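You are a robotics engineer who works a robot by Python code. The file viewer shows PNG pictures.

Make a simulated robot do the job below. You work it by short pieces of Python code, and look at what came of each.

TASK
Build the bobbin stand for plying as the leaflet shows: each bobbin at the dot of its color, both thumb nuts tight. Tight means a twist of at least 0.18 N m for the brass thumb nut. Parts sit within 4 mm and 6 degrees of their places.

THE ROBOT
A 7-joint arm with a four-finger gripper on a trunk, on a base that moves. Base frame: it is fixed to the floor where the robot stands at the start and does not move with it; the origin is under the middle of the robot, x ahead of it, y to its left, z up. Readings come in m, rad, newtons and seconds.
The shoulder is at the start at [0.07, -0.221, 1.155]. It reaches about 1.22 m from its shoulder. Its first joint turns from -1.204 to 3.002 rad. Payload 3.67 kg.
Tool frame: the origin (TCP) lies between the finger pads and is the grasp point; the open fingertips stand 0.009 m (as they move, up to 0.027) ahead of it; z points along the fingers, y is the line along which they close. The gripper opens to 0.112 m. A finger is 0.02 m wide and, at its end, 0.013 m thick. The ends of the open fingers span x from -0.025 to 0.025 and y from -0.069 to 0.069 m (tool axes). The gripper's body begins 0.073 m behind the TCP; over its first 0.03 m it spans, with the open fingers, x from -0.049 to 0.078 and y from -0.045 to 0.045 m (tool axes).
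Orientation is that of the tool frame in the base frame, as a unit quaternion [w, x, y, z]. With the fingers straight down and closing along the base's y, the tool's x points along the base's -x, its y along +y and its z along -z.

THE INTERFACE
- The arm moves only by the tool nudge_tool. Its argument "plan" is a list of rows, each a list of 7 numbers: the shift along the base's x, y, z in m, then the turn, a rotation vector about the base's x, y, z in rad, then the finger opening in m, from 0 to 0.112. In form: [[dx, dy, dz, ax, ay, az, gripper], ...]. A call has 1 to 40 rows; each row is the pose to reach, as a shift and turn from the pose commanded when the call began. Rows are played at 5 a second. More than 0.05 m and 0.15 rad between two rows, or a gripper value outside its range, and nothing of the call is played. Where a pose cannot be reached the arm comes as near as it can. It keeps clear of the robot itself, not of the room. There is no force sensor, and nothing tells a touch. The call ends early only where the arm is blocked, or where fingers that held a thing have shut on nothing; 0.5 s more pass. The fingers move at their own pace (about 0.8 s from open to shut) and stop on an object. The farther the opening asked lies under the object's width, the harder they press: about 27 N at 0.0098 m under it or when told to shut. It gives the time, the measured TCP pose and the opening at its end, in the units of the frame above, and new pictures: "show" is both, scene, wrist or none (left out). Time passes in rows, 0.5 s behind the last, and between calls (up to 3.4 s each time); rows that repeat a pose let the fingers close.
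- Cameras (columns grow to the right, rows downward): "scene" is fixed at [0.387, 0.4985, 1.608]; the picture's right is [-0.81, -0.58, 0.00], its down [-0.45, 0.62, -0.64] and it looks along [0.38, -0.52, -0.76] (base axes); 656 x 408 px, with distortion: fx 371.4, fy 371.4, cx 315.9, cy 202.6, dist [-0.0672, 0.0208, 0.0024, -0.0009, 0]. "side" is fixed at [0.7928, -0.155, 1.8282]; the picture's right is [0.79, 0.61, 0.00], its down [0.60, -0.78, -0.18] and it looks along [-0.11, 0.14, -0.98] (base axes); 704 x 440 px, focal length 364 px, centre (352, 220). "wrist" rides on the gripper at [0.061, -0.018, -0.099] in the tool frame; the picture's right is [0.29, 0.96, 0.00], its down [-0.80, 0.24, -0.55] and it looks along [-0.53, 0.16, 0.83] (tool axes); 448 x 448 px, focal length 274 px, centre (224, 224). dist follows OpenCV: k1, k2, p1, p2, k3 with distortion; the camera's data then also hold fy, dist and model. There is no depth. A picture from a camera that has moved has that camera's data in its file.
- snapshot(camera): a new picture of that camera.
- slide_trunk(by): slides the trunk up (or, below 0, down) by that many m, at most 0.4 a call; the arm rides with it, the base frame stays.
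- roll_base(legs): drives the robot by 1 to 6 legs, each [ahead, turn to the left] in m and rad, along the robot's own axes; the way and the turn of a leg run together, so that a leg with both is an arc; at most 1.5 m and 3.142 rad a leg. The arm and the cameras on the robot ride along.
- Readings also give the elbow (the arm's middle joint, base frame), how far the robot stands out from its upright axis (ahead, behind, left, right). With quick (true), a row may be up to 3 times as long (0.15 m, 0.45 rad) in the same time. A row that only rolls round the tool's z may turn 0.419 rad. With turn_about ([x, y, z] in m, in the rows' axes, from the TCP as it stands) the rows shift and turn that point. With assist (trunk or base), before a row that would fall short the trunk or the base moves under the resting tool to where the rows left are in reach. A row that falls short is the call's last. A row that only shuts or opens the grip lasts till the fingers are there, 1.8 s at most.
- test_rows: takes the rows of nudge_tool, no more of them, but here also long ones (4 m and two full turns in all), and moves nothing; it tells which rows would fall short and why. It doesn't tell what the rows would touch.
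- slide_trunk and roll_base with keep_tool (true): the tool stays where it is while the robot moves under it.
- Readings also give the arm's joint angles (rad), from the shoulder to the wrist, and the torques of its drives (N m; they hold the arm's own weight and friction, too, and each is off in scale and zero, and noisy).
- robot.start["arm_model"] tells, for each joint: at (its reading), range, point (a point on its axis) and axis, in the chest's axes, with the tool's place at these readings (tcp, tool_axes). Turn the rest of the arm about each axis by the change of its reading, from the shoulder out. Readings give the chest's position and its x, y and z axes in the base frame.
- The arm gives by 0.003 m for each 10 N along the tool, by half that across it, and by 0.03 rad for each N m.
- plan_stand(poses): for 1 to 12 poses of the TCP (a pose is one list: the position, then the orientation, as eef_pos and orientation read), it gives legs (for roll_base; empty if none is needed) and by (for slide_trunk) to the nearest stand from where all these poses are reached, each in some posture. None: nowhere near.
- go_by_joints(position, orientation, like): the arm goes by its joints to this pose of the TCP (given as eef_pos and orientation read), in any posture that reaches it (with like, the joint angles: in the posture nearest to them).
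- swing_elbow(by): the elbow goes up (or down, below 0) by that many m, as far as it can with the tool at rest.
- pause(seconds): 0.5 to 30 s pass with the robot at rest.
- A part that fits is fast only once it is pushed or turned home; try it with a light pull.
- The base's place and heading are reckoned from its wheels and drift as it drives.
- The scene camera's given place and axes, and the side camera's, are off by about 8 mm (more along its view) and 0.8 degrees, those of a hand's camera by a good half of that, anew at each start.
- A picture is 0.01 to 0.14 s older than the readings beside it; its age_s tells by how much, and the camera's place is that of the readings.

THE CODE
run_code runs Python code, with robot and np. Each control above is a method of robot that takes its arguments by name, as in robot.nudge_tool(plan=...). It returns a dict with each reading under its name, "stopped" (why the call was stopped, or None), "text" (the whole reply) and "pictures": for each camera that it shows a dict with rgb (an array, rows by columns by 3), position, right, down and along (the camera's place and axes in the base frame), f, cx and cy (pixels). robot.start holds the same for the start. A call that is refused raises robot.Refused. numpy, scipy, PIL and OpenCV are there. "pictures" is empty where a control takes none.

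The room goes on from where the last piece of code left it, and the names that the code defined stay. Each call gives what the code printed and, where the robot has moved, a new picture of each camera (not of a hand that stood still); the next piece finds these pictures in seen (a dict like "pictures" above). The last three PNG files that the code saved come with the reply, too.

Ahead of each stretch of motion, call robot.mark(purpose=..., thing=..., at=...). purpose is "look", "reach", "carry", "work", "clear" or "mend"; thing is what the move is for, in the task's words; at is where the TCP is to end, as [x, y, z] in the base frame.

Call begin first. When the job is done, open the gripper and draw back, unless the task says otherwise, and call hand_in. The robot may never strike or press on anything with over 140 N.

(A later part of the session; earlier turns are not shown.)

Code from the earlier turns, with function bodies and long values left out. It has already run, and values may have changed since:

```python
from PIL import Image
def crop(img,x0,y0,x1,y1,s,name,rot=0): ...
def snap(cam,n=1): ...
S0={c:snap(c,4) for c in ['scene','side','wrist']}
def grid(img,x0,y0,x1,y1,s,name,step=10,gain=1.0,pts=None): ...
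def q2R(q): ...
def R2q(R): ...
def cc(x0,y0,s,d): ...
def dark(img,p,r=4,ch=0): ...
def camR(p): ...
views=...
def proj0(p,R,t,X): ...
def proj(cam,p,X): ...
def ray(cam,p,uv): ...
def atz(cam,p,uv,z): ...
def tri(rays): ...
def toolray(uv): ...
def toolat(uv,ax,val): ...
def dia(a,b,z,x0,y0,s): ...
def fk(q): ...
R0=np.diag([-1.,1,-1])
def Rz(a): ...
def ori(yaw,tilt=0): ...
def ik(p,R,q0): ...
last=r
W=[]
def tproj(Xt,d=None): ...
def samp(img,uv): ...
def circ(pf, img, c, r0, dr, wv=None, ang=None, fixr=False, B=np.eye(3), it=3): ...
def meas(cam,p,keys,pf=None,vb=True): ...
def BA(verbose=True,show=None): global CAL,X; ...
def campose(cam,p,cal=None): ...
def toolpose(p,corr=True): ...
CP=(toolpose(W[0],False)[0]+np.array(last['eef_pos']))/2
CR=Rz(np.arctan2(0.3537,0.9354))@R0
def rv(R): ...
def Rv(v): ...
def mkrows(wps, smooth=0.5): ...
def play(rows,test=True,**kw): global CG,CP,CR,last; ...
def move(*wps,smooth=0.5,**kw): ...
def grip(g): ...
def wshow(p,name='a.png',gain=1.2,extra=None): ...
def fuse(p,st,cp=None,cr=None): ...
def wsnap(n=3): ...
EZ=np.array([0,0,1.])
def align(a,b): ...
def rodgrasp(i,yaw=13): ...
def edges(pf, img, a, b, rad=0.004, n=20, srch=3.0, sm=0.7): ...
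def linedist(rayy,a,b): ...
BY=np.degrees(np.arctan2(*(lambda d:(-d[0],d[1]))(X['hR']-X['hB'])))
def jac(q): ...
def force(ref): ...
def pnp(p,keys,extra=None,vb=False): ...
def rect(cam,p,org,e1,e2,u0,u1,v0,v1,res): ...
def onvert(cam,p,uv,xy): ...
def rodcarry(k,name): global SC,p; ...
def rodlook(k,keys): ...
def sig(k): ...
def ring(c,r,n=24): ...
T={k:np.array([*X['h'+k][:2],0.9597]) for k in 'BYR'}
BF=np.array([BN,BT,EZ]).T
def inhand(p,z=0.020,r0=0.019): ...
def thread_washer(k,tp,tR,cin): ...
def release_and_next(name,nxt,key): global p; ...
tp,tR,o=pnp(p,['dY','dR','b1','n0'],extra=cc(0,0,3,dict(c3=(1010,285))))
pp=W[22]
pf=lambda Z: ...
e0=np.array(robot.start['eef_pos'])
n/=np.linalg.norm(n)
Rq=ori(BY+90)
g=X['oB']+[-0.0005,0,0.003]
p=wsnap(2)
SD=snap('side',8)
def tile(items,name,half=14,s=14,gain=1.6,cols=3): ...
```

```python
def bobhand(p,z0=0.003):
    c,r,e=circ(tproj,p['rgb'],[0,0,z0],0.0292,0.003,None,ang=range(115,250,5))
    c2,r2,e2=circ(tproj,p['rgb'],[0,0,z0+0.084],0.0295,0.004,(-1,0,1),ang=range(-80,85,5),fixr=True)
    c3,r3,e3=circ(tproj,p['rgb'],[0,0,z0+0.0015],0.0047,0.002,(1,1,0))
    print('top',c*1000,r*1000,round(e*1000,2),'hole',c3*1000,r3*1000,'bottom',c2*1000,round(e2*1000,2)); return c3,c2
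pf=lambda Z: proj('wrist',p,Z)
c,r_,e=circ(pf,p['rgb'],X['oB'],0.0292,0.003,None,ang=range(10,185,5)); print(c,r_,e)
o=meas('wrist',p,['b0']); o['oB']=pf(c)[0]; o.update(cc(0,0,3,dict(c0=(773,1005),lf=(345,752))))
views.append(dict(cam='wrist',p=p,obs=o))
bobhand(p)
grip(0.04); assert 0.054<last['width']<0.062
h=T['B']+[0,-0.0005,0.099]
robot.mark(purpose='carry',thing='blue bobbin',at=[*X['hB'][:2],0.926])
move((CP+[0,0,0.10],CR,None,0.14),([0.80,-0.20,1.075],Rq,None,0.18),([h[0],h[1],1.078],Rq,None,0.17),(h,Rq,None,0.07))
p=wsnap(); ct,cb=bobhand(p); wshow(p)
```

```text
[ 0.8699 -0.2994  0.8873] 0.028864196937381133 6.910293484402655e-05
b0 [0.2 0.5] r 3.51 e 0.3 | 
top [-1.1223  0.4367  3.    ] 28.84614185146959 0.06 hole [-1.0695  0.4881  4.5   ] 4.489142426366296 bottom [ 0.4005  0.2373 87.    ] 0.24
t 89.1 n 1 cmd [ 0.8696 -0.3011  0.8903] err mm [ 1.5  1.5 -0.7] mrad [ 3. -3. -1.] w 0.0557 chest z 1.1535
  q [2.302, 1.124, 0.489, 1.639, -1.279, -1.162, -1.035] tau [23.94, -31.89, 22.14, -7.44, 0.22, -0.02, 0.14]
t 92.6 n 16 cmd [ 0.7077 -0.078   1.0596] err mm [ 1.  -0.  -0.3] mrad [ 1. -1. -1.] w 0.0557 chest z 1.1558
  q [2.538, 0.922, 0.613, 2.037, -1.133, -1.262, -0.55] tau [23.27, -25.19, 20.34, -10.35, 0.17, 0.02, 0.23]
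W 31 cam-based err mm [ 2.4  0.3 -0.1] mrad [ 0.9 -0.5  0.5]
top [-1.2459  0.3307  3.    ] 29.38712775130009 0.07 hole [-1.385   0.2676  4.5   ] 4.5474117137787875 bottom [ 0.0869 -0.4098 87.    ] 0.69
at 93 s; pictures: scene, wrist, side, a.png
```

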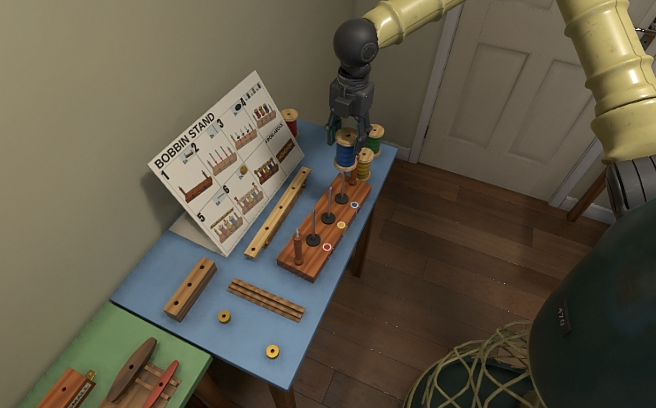

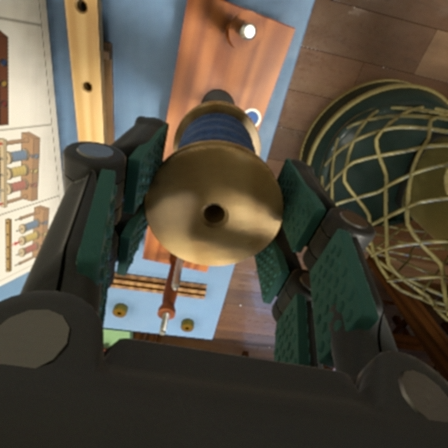

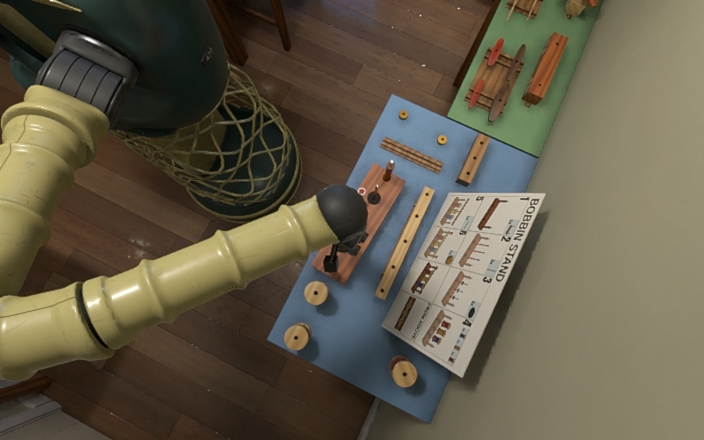

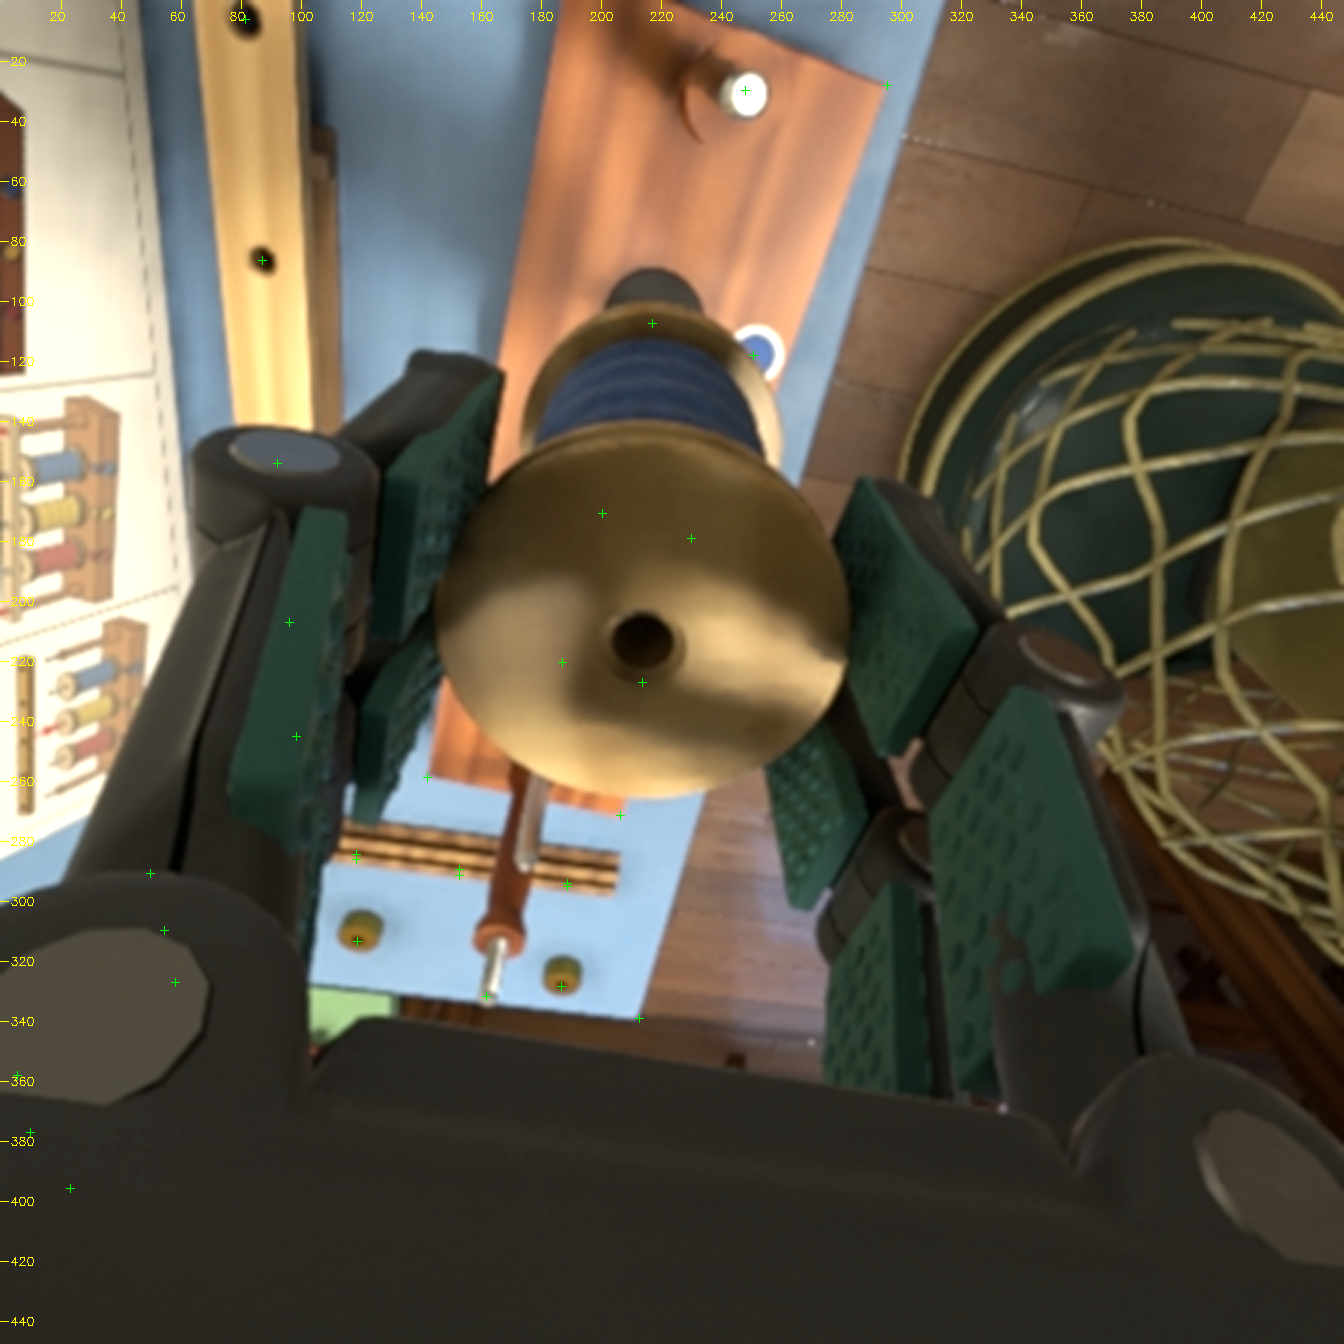

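```python
o=meas('wrist',p,['b0','b1']); o.update(cc(0,0,3,dict(sB=(748,94),c1=(885,86),c2=(428,777),c3=(621,813),sR=(488,998),t1=(639,1019))))
views.append(dict(cam='wrist',p=p,obs=o))
h0={k:X['h'+k].copy() for k in 'BYR'}
BA(show='hso')
for k in 'BYR': T[k]=T[k]+X['h'+k]-h0[k]
print('R tip',(atz('wrist',p,(526/3-.5,867/3-.5),0.9607)-X['hR'])@BF*1000,(atz('side',SD,(376.6,185.3),0.9607)-X['hR'])@BF*1000)
def thread_bobbin(k,tp,tR,cb):
    wc=tp+tR@cb; d=T[k]-wc; print('corr',d*1000); d[2]=0
    lean=X['h'+k]-T[k]; lean[2]=0; dz=CP[2]-tp[2]
    a=CP+d; ref=last
    move(([a[0],a[1],1.053+dz],CR,None,0.03),([a[0],a[1],1.038+dz],CR,None,0.035),smooth=0.3)
    F=force(ref); ez=last['eef_pos'][2]-CP[2]; print('F',F)
    if ez>0.003 or F[2]>6: print('NOT IN'); return False
    move(([*(a+lean)[:2],1.0+dz],CR,None,0.08),([*(a+lean)[:2],0.935+dz],CR,None,0.09),([*(a+lean)[:2],0.9245+dz],CR,None,0.03),smooth=0.3); print('F',force(ref)); return True
tp,tR=toolpose(p); print(tp-CP)
T['B']=X['hB']+BF@[-0.0012,-0.0018,0.127]
thread_bobbin('B',tp,tR,np.array([0.0002,0,0.087]))
p=wsnap(2); wshow(p)
```

```text
b0 [-0.3  0.1] r 4.45 e 0.13 | b1 [-0.2  0. ] r 4.18 e 0.07 | 
scene rms 0.18 [-0.  0. -0. -0.  0.  0.] {}
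side rms 0.25 [-0. -0. -0.  0.  0.  0.] {}
wrist rms 0.25 [ 0.1  2.7 -0.5 -0.2 -0.4  2.9] {}
wrist rms 0.31 [ 0.   0.1  0.2  0.8  0.1 -0.2] {}
wrist rms 0.27 [-0.7 -0.4 -0.6 -0.5  0.4  0.6] {}
wrist rms 0.52 [ 0.2  0.1 -0.2  0.1 -0.1 -0. ] {}
wrist rms 0.17 [-0.1  0.1 -0.1  0.1  0.5  0.9] {}
wrist rms 0.09 [ 0.3  0.1  0.2  0.1 -0.2  0.6] {}
wrist rms 0.23 [-0.6  0.3 -0.1  0.3  0.7 -0.6] {}
wrist rms 0.07 [ 0.2  0.1 -0.1 -0.  -0.1 -0. ] {}
wrist rms 0.27 [ 0.3  0.6  0.1 -0.4 -0.2  0.6] {}
wrist rms 0.1 [-0.2 -0.5  0.3 -0.1 -0.  -0.8] {}
wrist rms 0.36 [ 0.2  0.   0.6  0.2 -0.3  0.3] {}
wrist rms 0.17 [ 0.3 -0.3  0.1 -0.1 -0.4 -1. ] {}
wrist rms 0.18 [-0.1 -0.4  0.   0.3  0.1 -0. ] {}
wrist rms 0.29 [ 0.3  0.  -0.  -0.1 -0.2 -0.1] {}
scene [ 0.001   0.0045 -0.004  -0.0029  0.0029 -0.008 ] [0.0025 0.0023 0.0016 0.0022 0.0025 0.0017]
side [-0.002  -0.0001  0.0142  0.0085  0.0037 -0.006 ] [0.0031 0.003  0.0013 0.0029 0.0031 0.0015]
wrist [ 0.0033 -0.0005  0.0031 -0.0102  0.0065  0.0077] [0.0002 0.0002 0.0003 0.0012 0.0012 0.001 ]
hB [ 0.7091 -0.0754  0.8338] [0.4 0.3 0.5]
hR [0.6912 0.0794 0.8338] [0.4 0.3 0.5]
hY [0.7002 0.0019 0.8337] [0.3 0.3 0.5]
oB [ 0.8699 -0.3002  0.8881] [0.5 0.5 0.5]
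oG [ 0.7583 -0.3284  0.8881] [0.6 0.6 0.6]
oR [ 1.0169 -0.2338  0.888 ] [0.8 0.6 0.6]
oY [ 0.7288 -0.2155  0.888 ] [0.4 0.4 0.6]
sB [ 0.7171 -0.1451  0.9651] [0.4 0.4 0.5]
sR [0.6838 0.149  0.965 ] [0.5 0.5 0.6]
R tip [ -0.3917  -0.0873 126.9048] [ -0.2849   0.0719 126.9048]
[ 0.0014  0.0001 -0.0002]
corr [ -1.0873   0.7084 -11.6659]
t 94.0 n 5 cmd [ 0.7066 -0.0773  1.0382] err mm [ 1.5 -0.1 -0.1] mrad [ 0. -3. -1.] w 0.0557 chest z 1.1556
  q [2.512, 0.925, 0.607, 2.051, -1.161, -1.236, -0.534] tau [22.7, -25.86, 20.66, -10.11, 0.14, -0.09, 0.23]
F [ 0.3086 -0.367   0.1918]
t 96.3 n 10 cmd [ 0.7076 -0.0754  0.9247] err mm [2.6 1.  5. ] mrad [ 2. -4. -1.] w 0.0557 chest z 1.155
  q [2.36, 0.904, 0.557, 2.07, -1.297, -1.072, -0.471] tau [19.36, -21.19, 15.03, -4.57, 0.12, 0.17, 0.23]
F [4.9406 1.3591 8.8111]
W 32 cam-based err mm [2.2 1.4 7.8] mrad [ 0.6 -3.6  1.3]
at 96 s; pictures: scene, wrist, side, a.png
```

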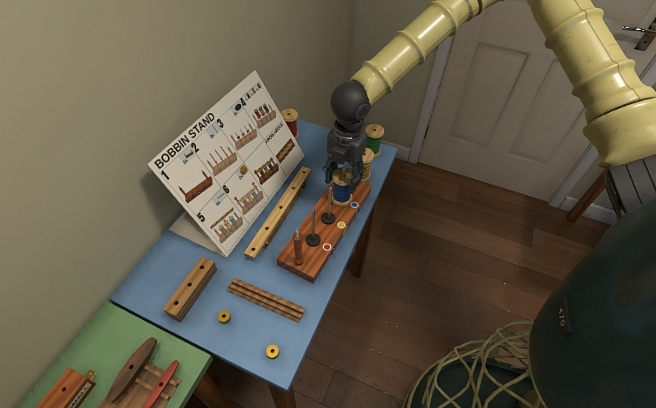

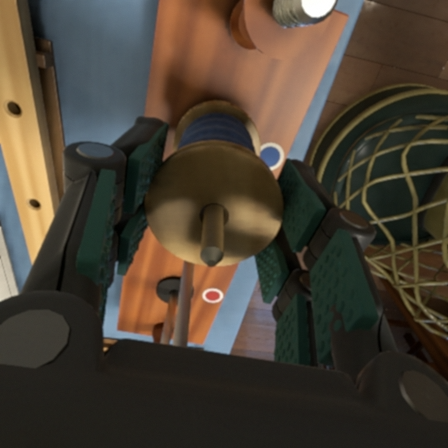

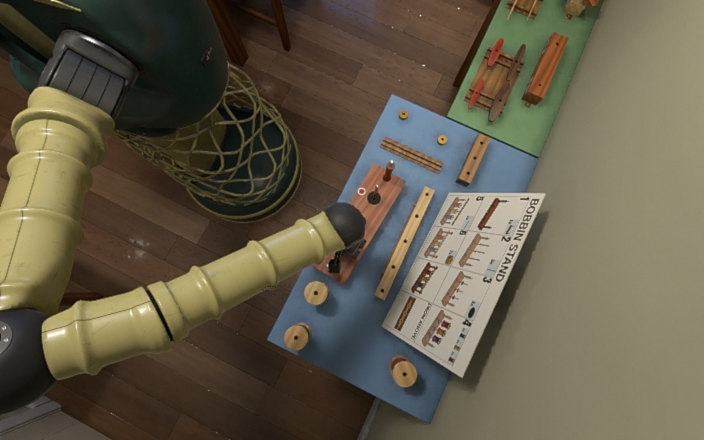

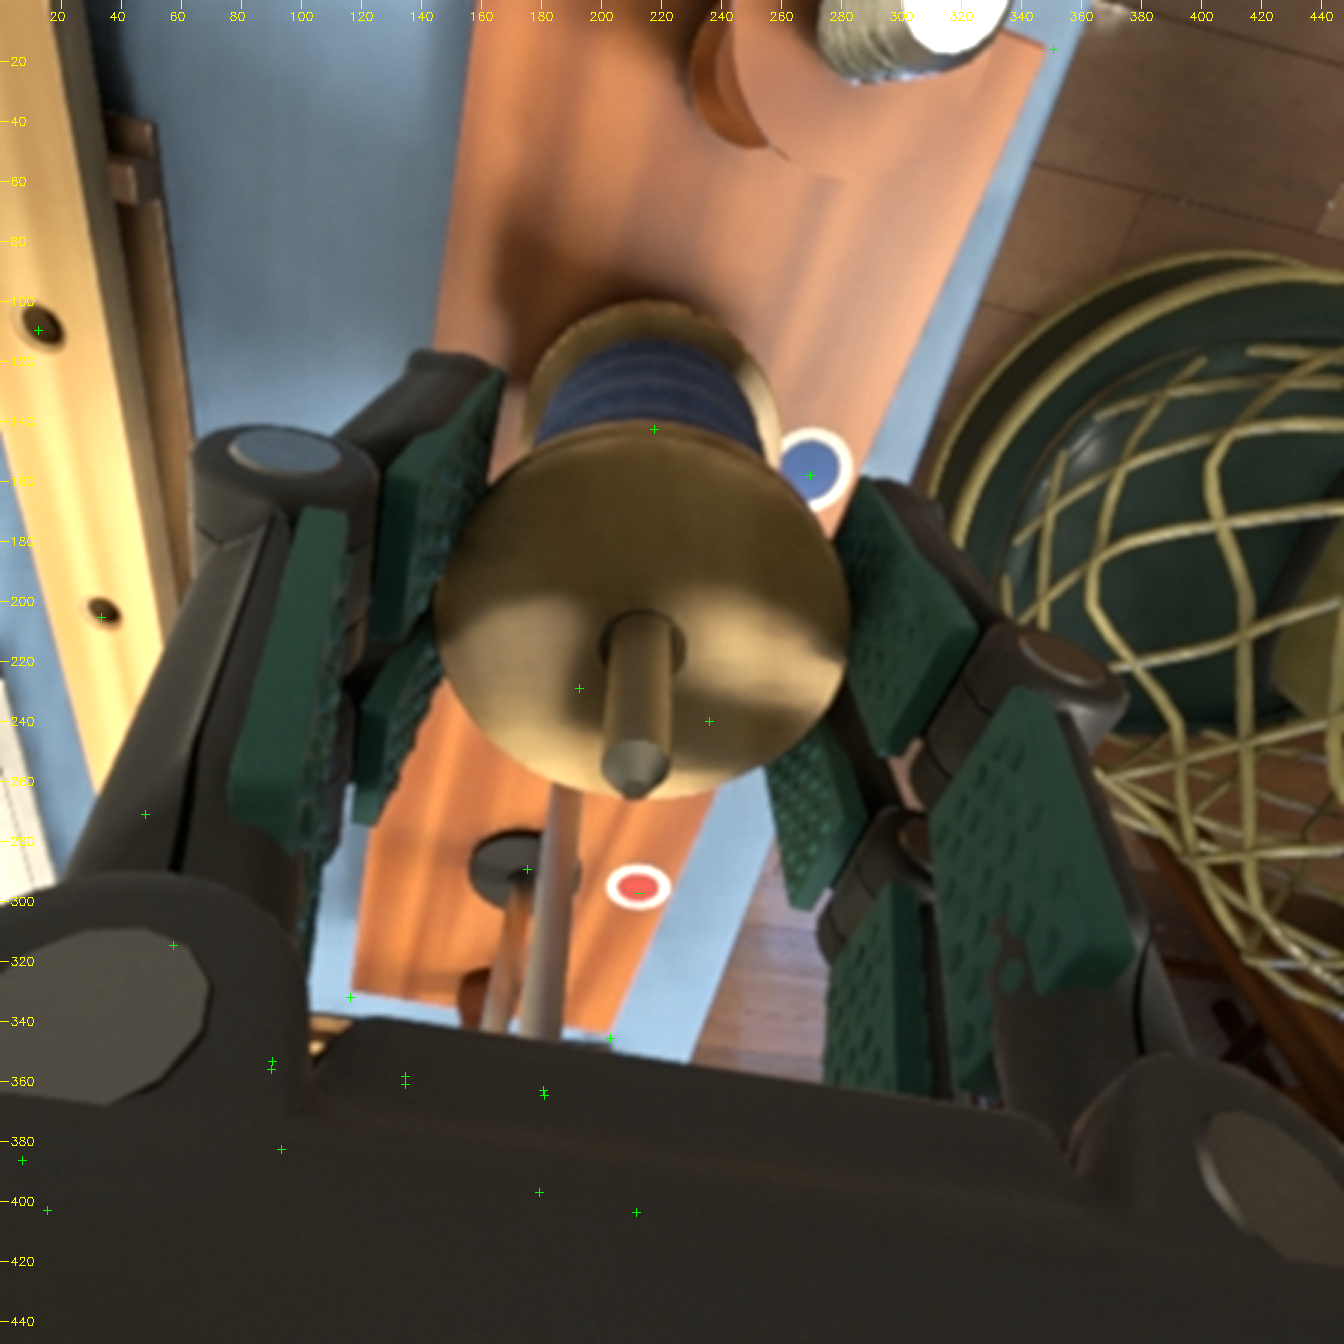

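```python
def bob_next(name,nxt,key,via):
    global p
    robot.mark(purpose='clear',thing=name,at=[CP[0],CP[1],1.005])
    grip(0.078)
    g=X[key]+[-0.001,-0.0005,0.003]
    robot.mark(purpose='reach',thing=nxt,at=g.tolist())
    move(([CP[0],CP[1],1.008],CR,0.078,0.13),*via(g),(g,Rq,0.078,0.11))
    p=wsnap(2); wshow(p); bobhand(p)
bob_next('blue bobbin','yellow bobbin','oY',lambda g:[([g[0],g[1],1.0],Rq,0.078,0.16)])
SD=snap('side',8); tile([('side',SD,np.array([T[k],X['h'+k]])) for k in 'BYR'],'b.png')
```

```text
t 97.1 n 1 cmd [ 0.7076 -0.0754  0.9247] err mm [-0.4  1.   1.6] mrad [ 2. -4. -1.] w 0.0788 chest z 1.1547
  q [2.354, 0.904, 0.553, 2.072, -1.304, -1.063, -0.466] tau [24.7, -22.09, 19.75, -6.45, 0.09, 0.01, 0.23]
t 100.4 n 15 cmd [ 0.7278 -0.216   0.891 ] err mm [-0.4  0.3 -0.8] mrad [ 0. -3. -1.] w 0.0788 chest z 1.1555
  q [2.463, 1.178, 0.403, 2.044, -1.428, -1.159, -0.677] tau [20.02, -33.02, 21.23, -3.65, 0.11, 0.0, 0.26]
W 33 cam-based err mm [0.7 1.2 0.4] mrad [ 1.2 -3.2 -0.4]
top [-0.5547 -0.6421  3.    ] 28.34056377876923 0.06 hole [-0.0935 -0.7275  4.5   ] 4.436412531406521 bottom [ 0.307  -0.7078 87.    ] 0.22
at 100 s; pictures: scene, wrist, side, a.png, b.png
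```

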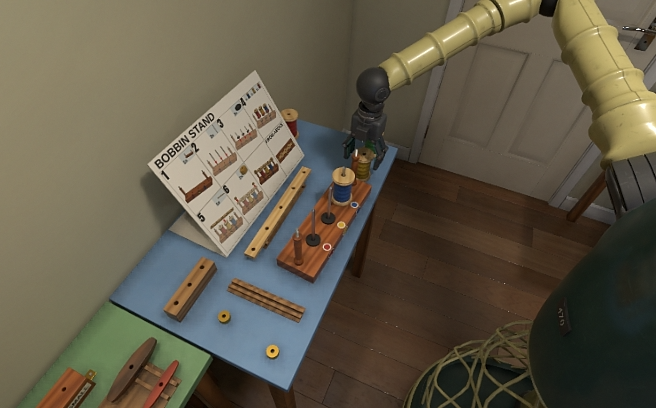

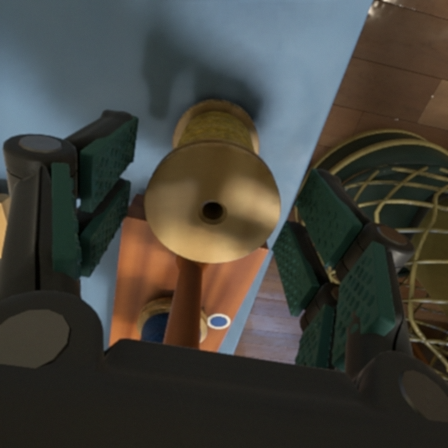

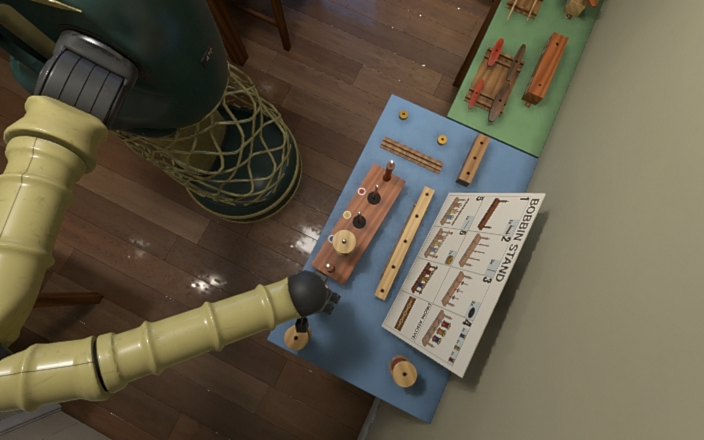

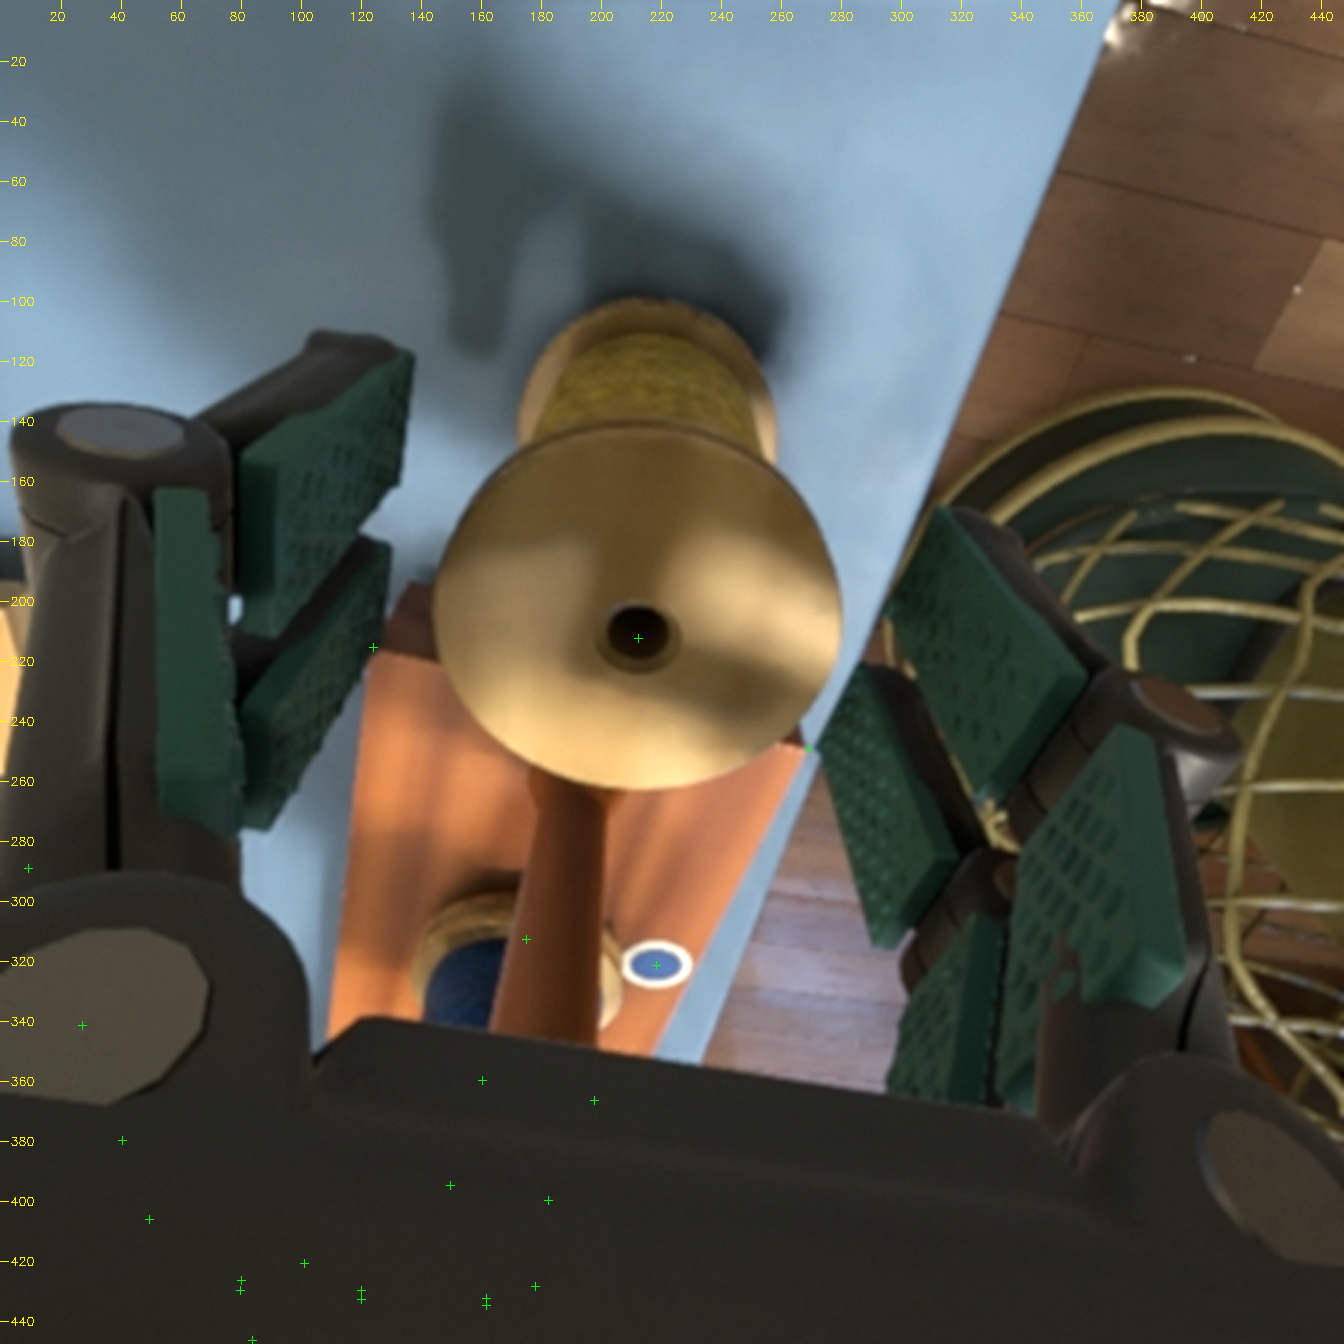

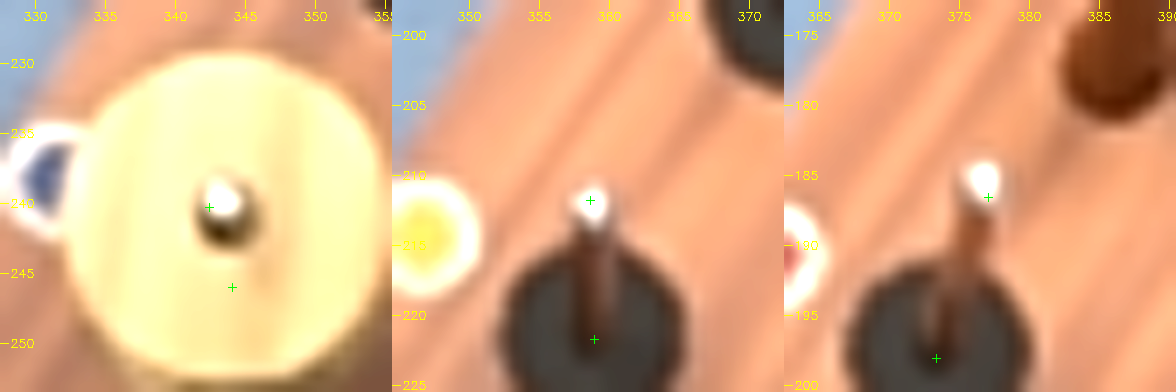

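```python
T['R']=X['hR']+BF@[-0.0003,0,0.127]; T['Y']=X['hY']+BF@[-0.0034,-0.0012,0.127]
grip(0.04); assert 0.054<last['width']<0.062
h=T['Y']+[-0.001,-0.0003,0.103]
robot.mark(purpose='carry',thing='yellow bobbin',at=[*X['hY'][:2],0.93])
move(([CP[0],CP[1],1.085],CR,None,0.15),([h[0],h[1],1.085],Rq,None,0.18),(h,Rq,None,0.07))
p=wsnap(); ct,cb=bobhand(p); wshow(p)
```

```text
t 101.2 n 1 cmd [ 0.7278 -0.216   0.891 ] err mm [0.2 0.6 0.5] mrad [ 3. -3. -1.] w 0.0563 chest z 1.1555
  q [2.464, 1.178, 0.403, 2.044, -1.428, -1.159, -0.679] tau [19.97, -32.61, 20.52, -4.6, 0.12, 0.0, 0.13]
t 105.0 n 17 cmd [0.6959 0.0001 1.0637] err mm [0.1 0.3 0.9] mrad [ 0. -3. -1.] w 0.0563 chest z 1.1546
  q [2.484, 0.77, 0.674, 2.018, -1.063, -1.19, -0.466] tau [25.29, -17.9, 19.59, -11.35, 0.22, -0.1, 0.18]
W 34 cam-based err mm [-0.4  0.4  0.7] mrad [ 0.8 -2.3  0.8]
top [ 0.6637 -0.3701  3.    ] 28.301197273156088 0.12 hole [ 0.5937 -0.2012  4.5   ] 4.366561289455729 bottom [ 1.2631 -0.4824 87.    ] 0.4
at 105 s; pictures: scene, wrist, side, a.png
```

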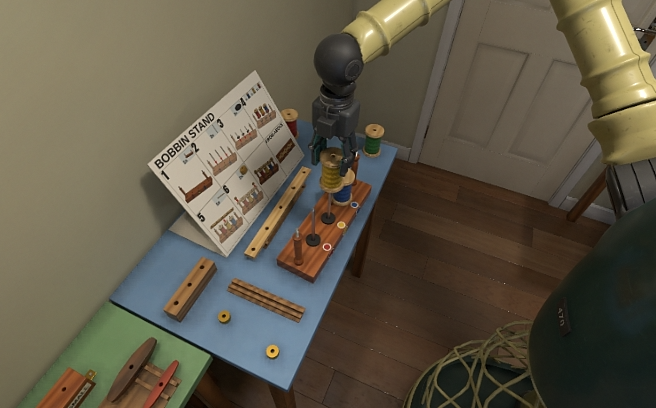

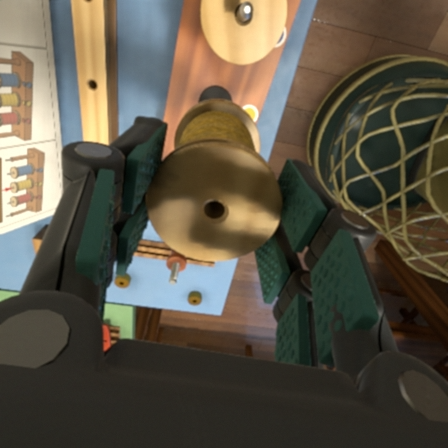

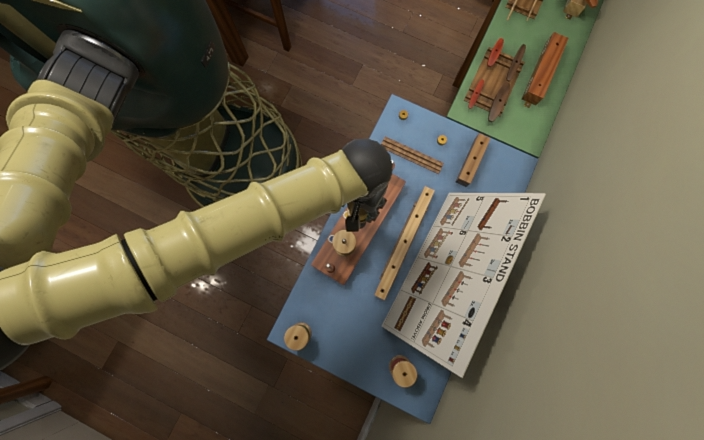

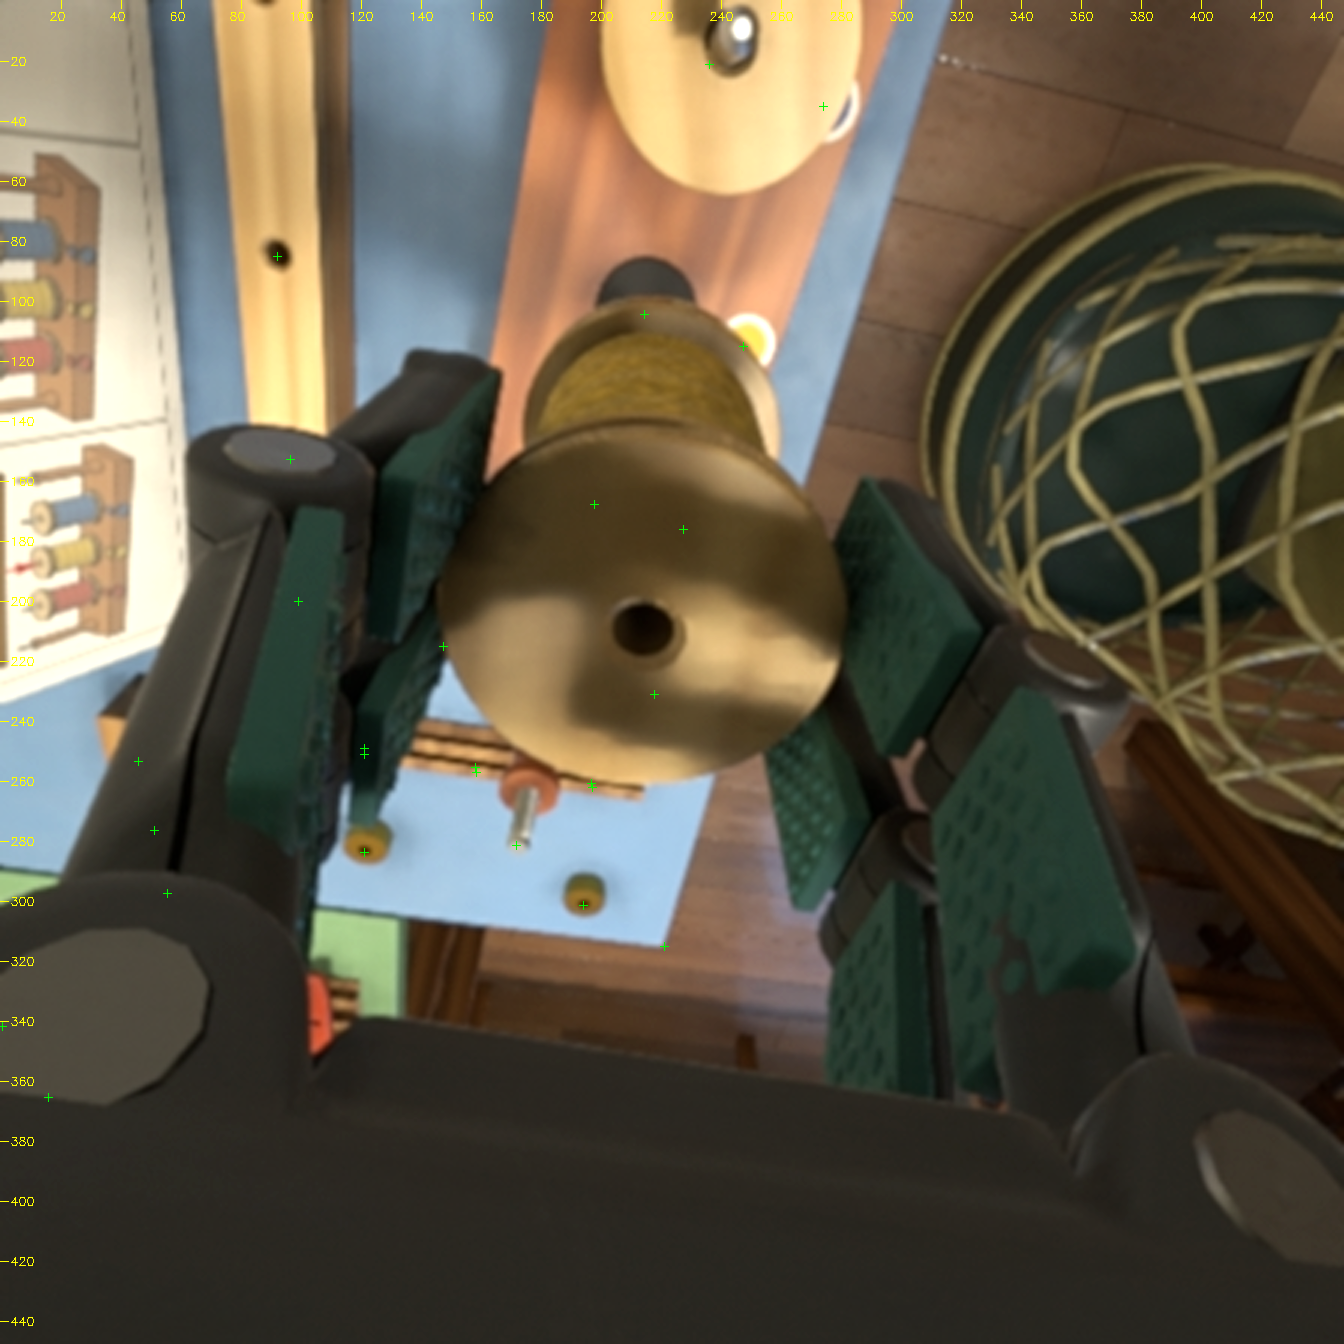

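```python
def thread_bobbin(k,tp,tR,cb):
    wc=tp+tR@cb; d=T[k]-wc; print('corr',d*1000); d[2]=0
    lean=X['h'+k]-T[k]; lean[2]=0; dz=CP[2]-tp[2]+cb[2]
    a=CP+d; ref=last
    move(([a[0],a[1],0.965+dz],CR,None,0.03),([a[0],a[1],0.950+dz],CR,None,0.035),smooth=0.3)
    F=force(ref); ez=last['eef_pos'][2]-CP[2]; print('F',F)
    if ez>0.0035 or F[2]>5: print('NOT IN'); return False
    move(([*(a+lean)[:2],0.91+dz],CR,None,0.08),([*(a+lean)[:2],0.847+dz],CR,None,0.09),([*(a+lean)[:2],0.837+dz],CR,None,0.03),smooth=0.3); print('F',force(ref)); return True
tp,tR,o=pnp(p,['b2','n0','n1'],extra=cc(0,0,3,dict(sR=(519,844),t1=(664,946))))
print('B tip',(atz('wrist',p,(741/3-.5,28/3-.5),0.9607)-X['hB'])@BF*1000)
thread_bobbin('Y',tp,tR,np.array([0.0006,0,0.094]))
p=wsnap(2); wshow(p)
```

```text
pnp [0.6967 0.0012 1.0641] vs cmd [0.8 1.2 0.4] [ 0.8 -0.2  0.6] rms 0.11
B tip [  0.5986   0.1694 126.9307]
corr [ 0.122  -0.3378 -9.3882]
t 106.3 n 5 cmd [ 0.6961 -0.0003  1.0436] err mm [-0.9  2.3 -0.6] mrad [ 0. -3. -1.] w 0.0563 chest z 1.1553
  q [2.457, 0.771, 0.667, 2.028, -1.091, -1.166, -0.454] tau [25.1, -17.81, 19.56, -11.9, 0.13, 0.03, 0.21]
F [-0.9728 -0.3412  0.3438]
t 108.2 n 9 cmd [0.6993 0.0013 0.9306] err mm [0.  1.6 2.3] mrad [ 4. -1.  1.] w 0.0563 chest z 1.1545
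  q [2.316, 0.74, 0.602, 2.044, -1.222, -0.998, -0.391] tau [24.3, -14.61, 15.95, -8.68, -0.15, -0.21, 0.26]
F [1.4893 3.726  3.3095]
W 35 cam-based err mm [0.4 0.8 5.1] mrad [ 5.1 -2.7  2. ]
at 108 s; pictures: scene, wrist, side, a.png
```

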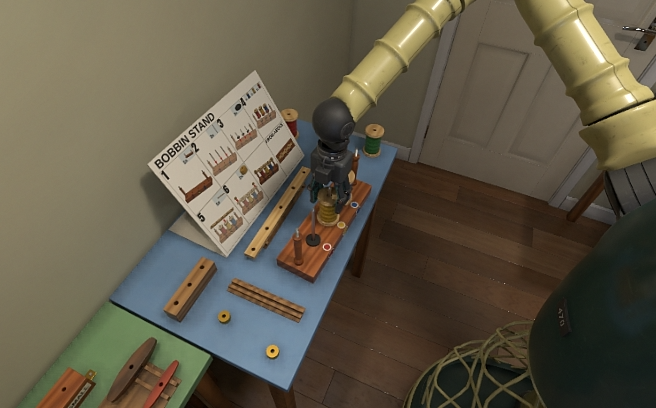

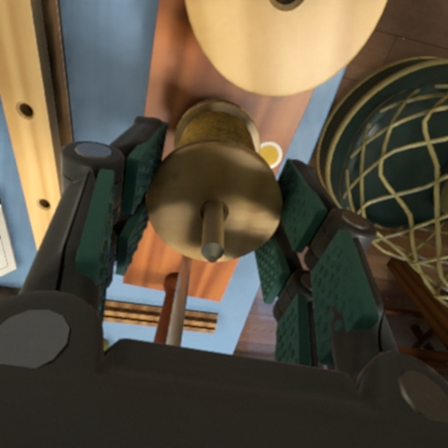

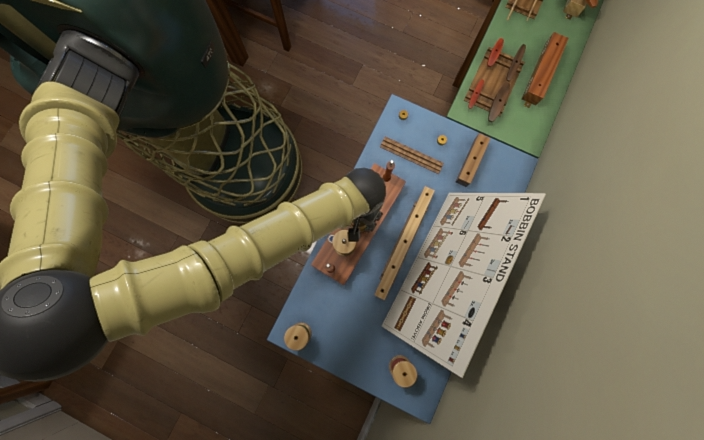

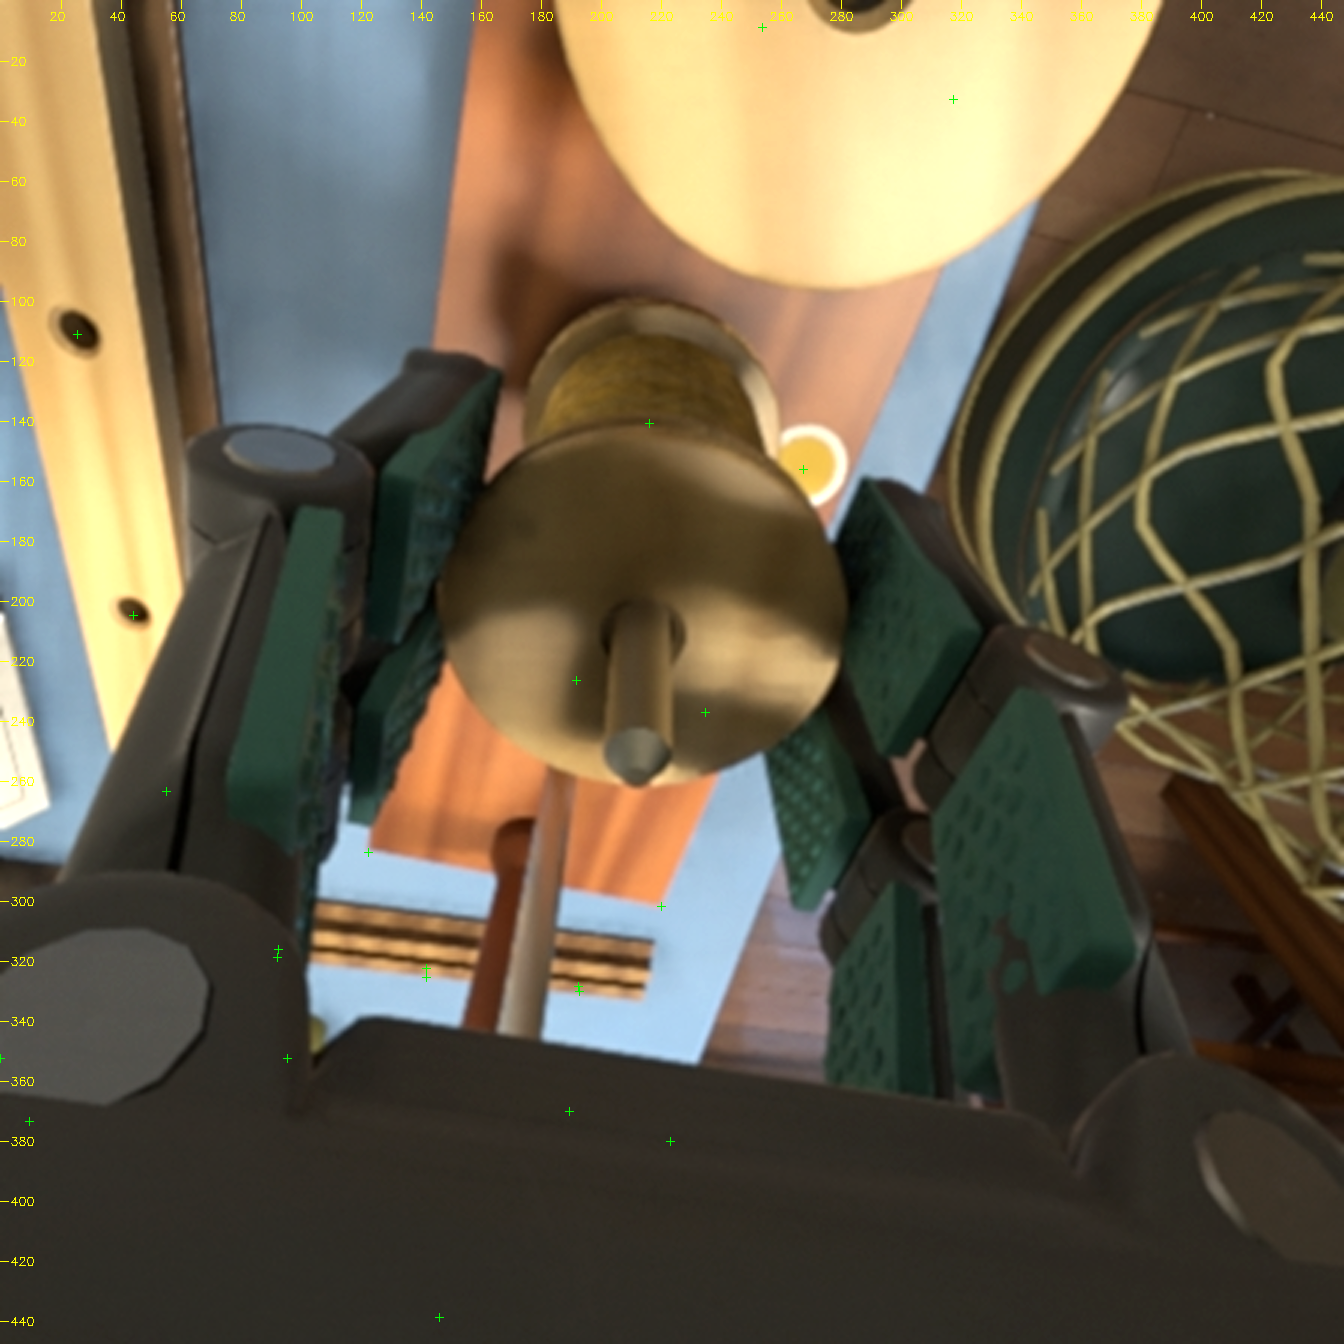

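```python
TN=np.cross(X['t1']-X['t0'],EZ); TN/=np.linalg.norm(TN); print(TN)
print('table back corner',atz('side',S0['side'],(431,422),0.798),atz('side',S0['side'],(431,422),0.798)@TN,'bobbin',X['oR']@TN,'leaflet top',X['lt0']@TN,X['lt1']@TN)
for uv in [(378,401),(360,438)]: print([atz('side',S0['side'],uv,z)@TN for z in (0,0.1)])
grid(S0['side']['rgb'],320,340,470,440,8,'a.png',gain=1.8)
```

```text
[ 0.9779  0.2089 -0.    ]
table back corner [ 1.1627 -0.294   0.798 ] 1.0756718492390225 bobbin 0.9456578138290834 leaflet top 1.009655718234099 1.0286261278902693
[np.float64(1.0817809288510125), np.float64(1.0629420835634482)]
[np.float64(1.0739231286858835), np.float64(1.0555173937560078)]
at 108 s; pictures: a.png
```

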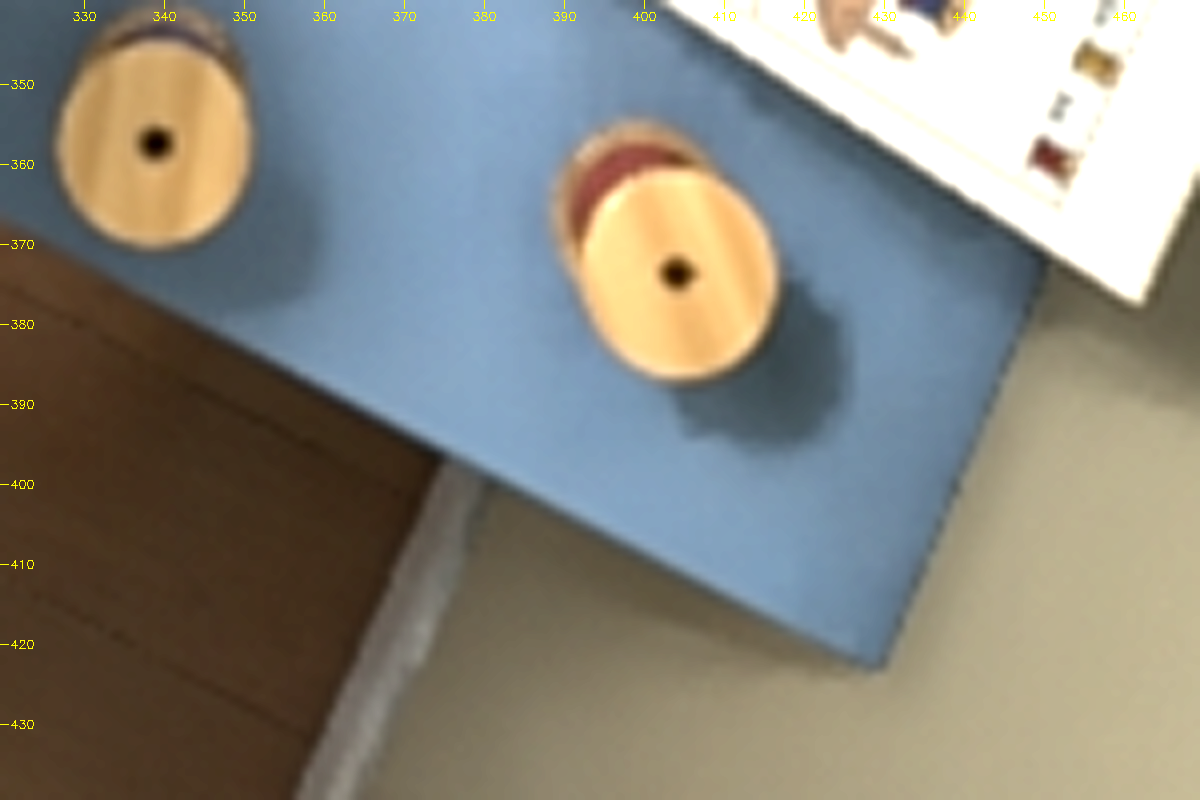

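```python
bob_next('yellow bobbin','red bobbin','oR',lambda g:[([0.87,-0.235,1.0],Rq,0.078,0.19),([g[0],g[1]-0.002,0.94],Rq,0.078,0.15)])
SD=snap('side',8); tile([('side',SD,np.array([X['h'+k]+[0,0,.127],X['h'+k]])) for k in 'BYR'],'b.png')
```

```text
t 109.1 n 1 cmd [0.6993 0.0013 0.9306] err mm [ 0.5  1.7 -1.2] mrad [ 7. -1. -1.] w 0.0782 chest z 1.1529
  q [2.313, 0.738, 0.602, 2.042, -1.223, -0.995, -0.391] tau [27.12, -14.83, 18.95, -7.19, 0.17, -0.05, 0.22]
t 113.9 n 21 cmd [ 1.0159 -0.2343  0.891 ] err mm [0.2 0.1 0.3] mrad [5. 3. 2.] w 0.0782 chest z 1.1534
  q [2.004, 0.824, 0.635, 1.168, -1.023, -1.168, -1.237] tau [33.79, -16.7, 17.76, -11.25, 0.08, 0.05, 0.28]
W 36 cam-based err mm [ 2.2  0.5 -0.3] mrad [ 3.  -0.7  2.5]
top [-0.7751 -0.4489  3.    ] 28.901618518735834 0.06 hole [-0.4839 -0.4527  4.5   ] 4.587987775191083 bottom [ 0.2885 -0.7908 87.    ] 0.24
at 114 s; pictures: scene, wrist, side, a.png, b.png
```

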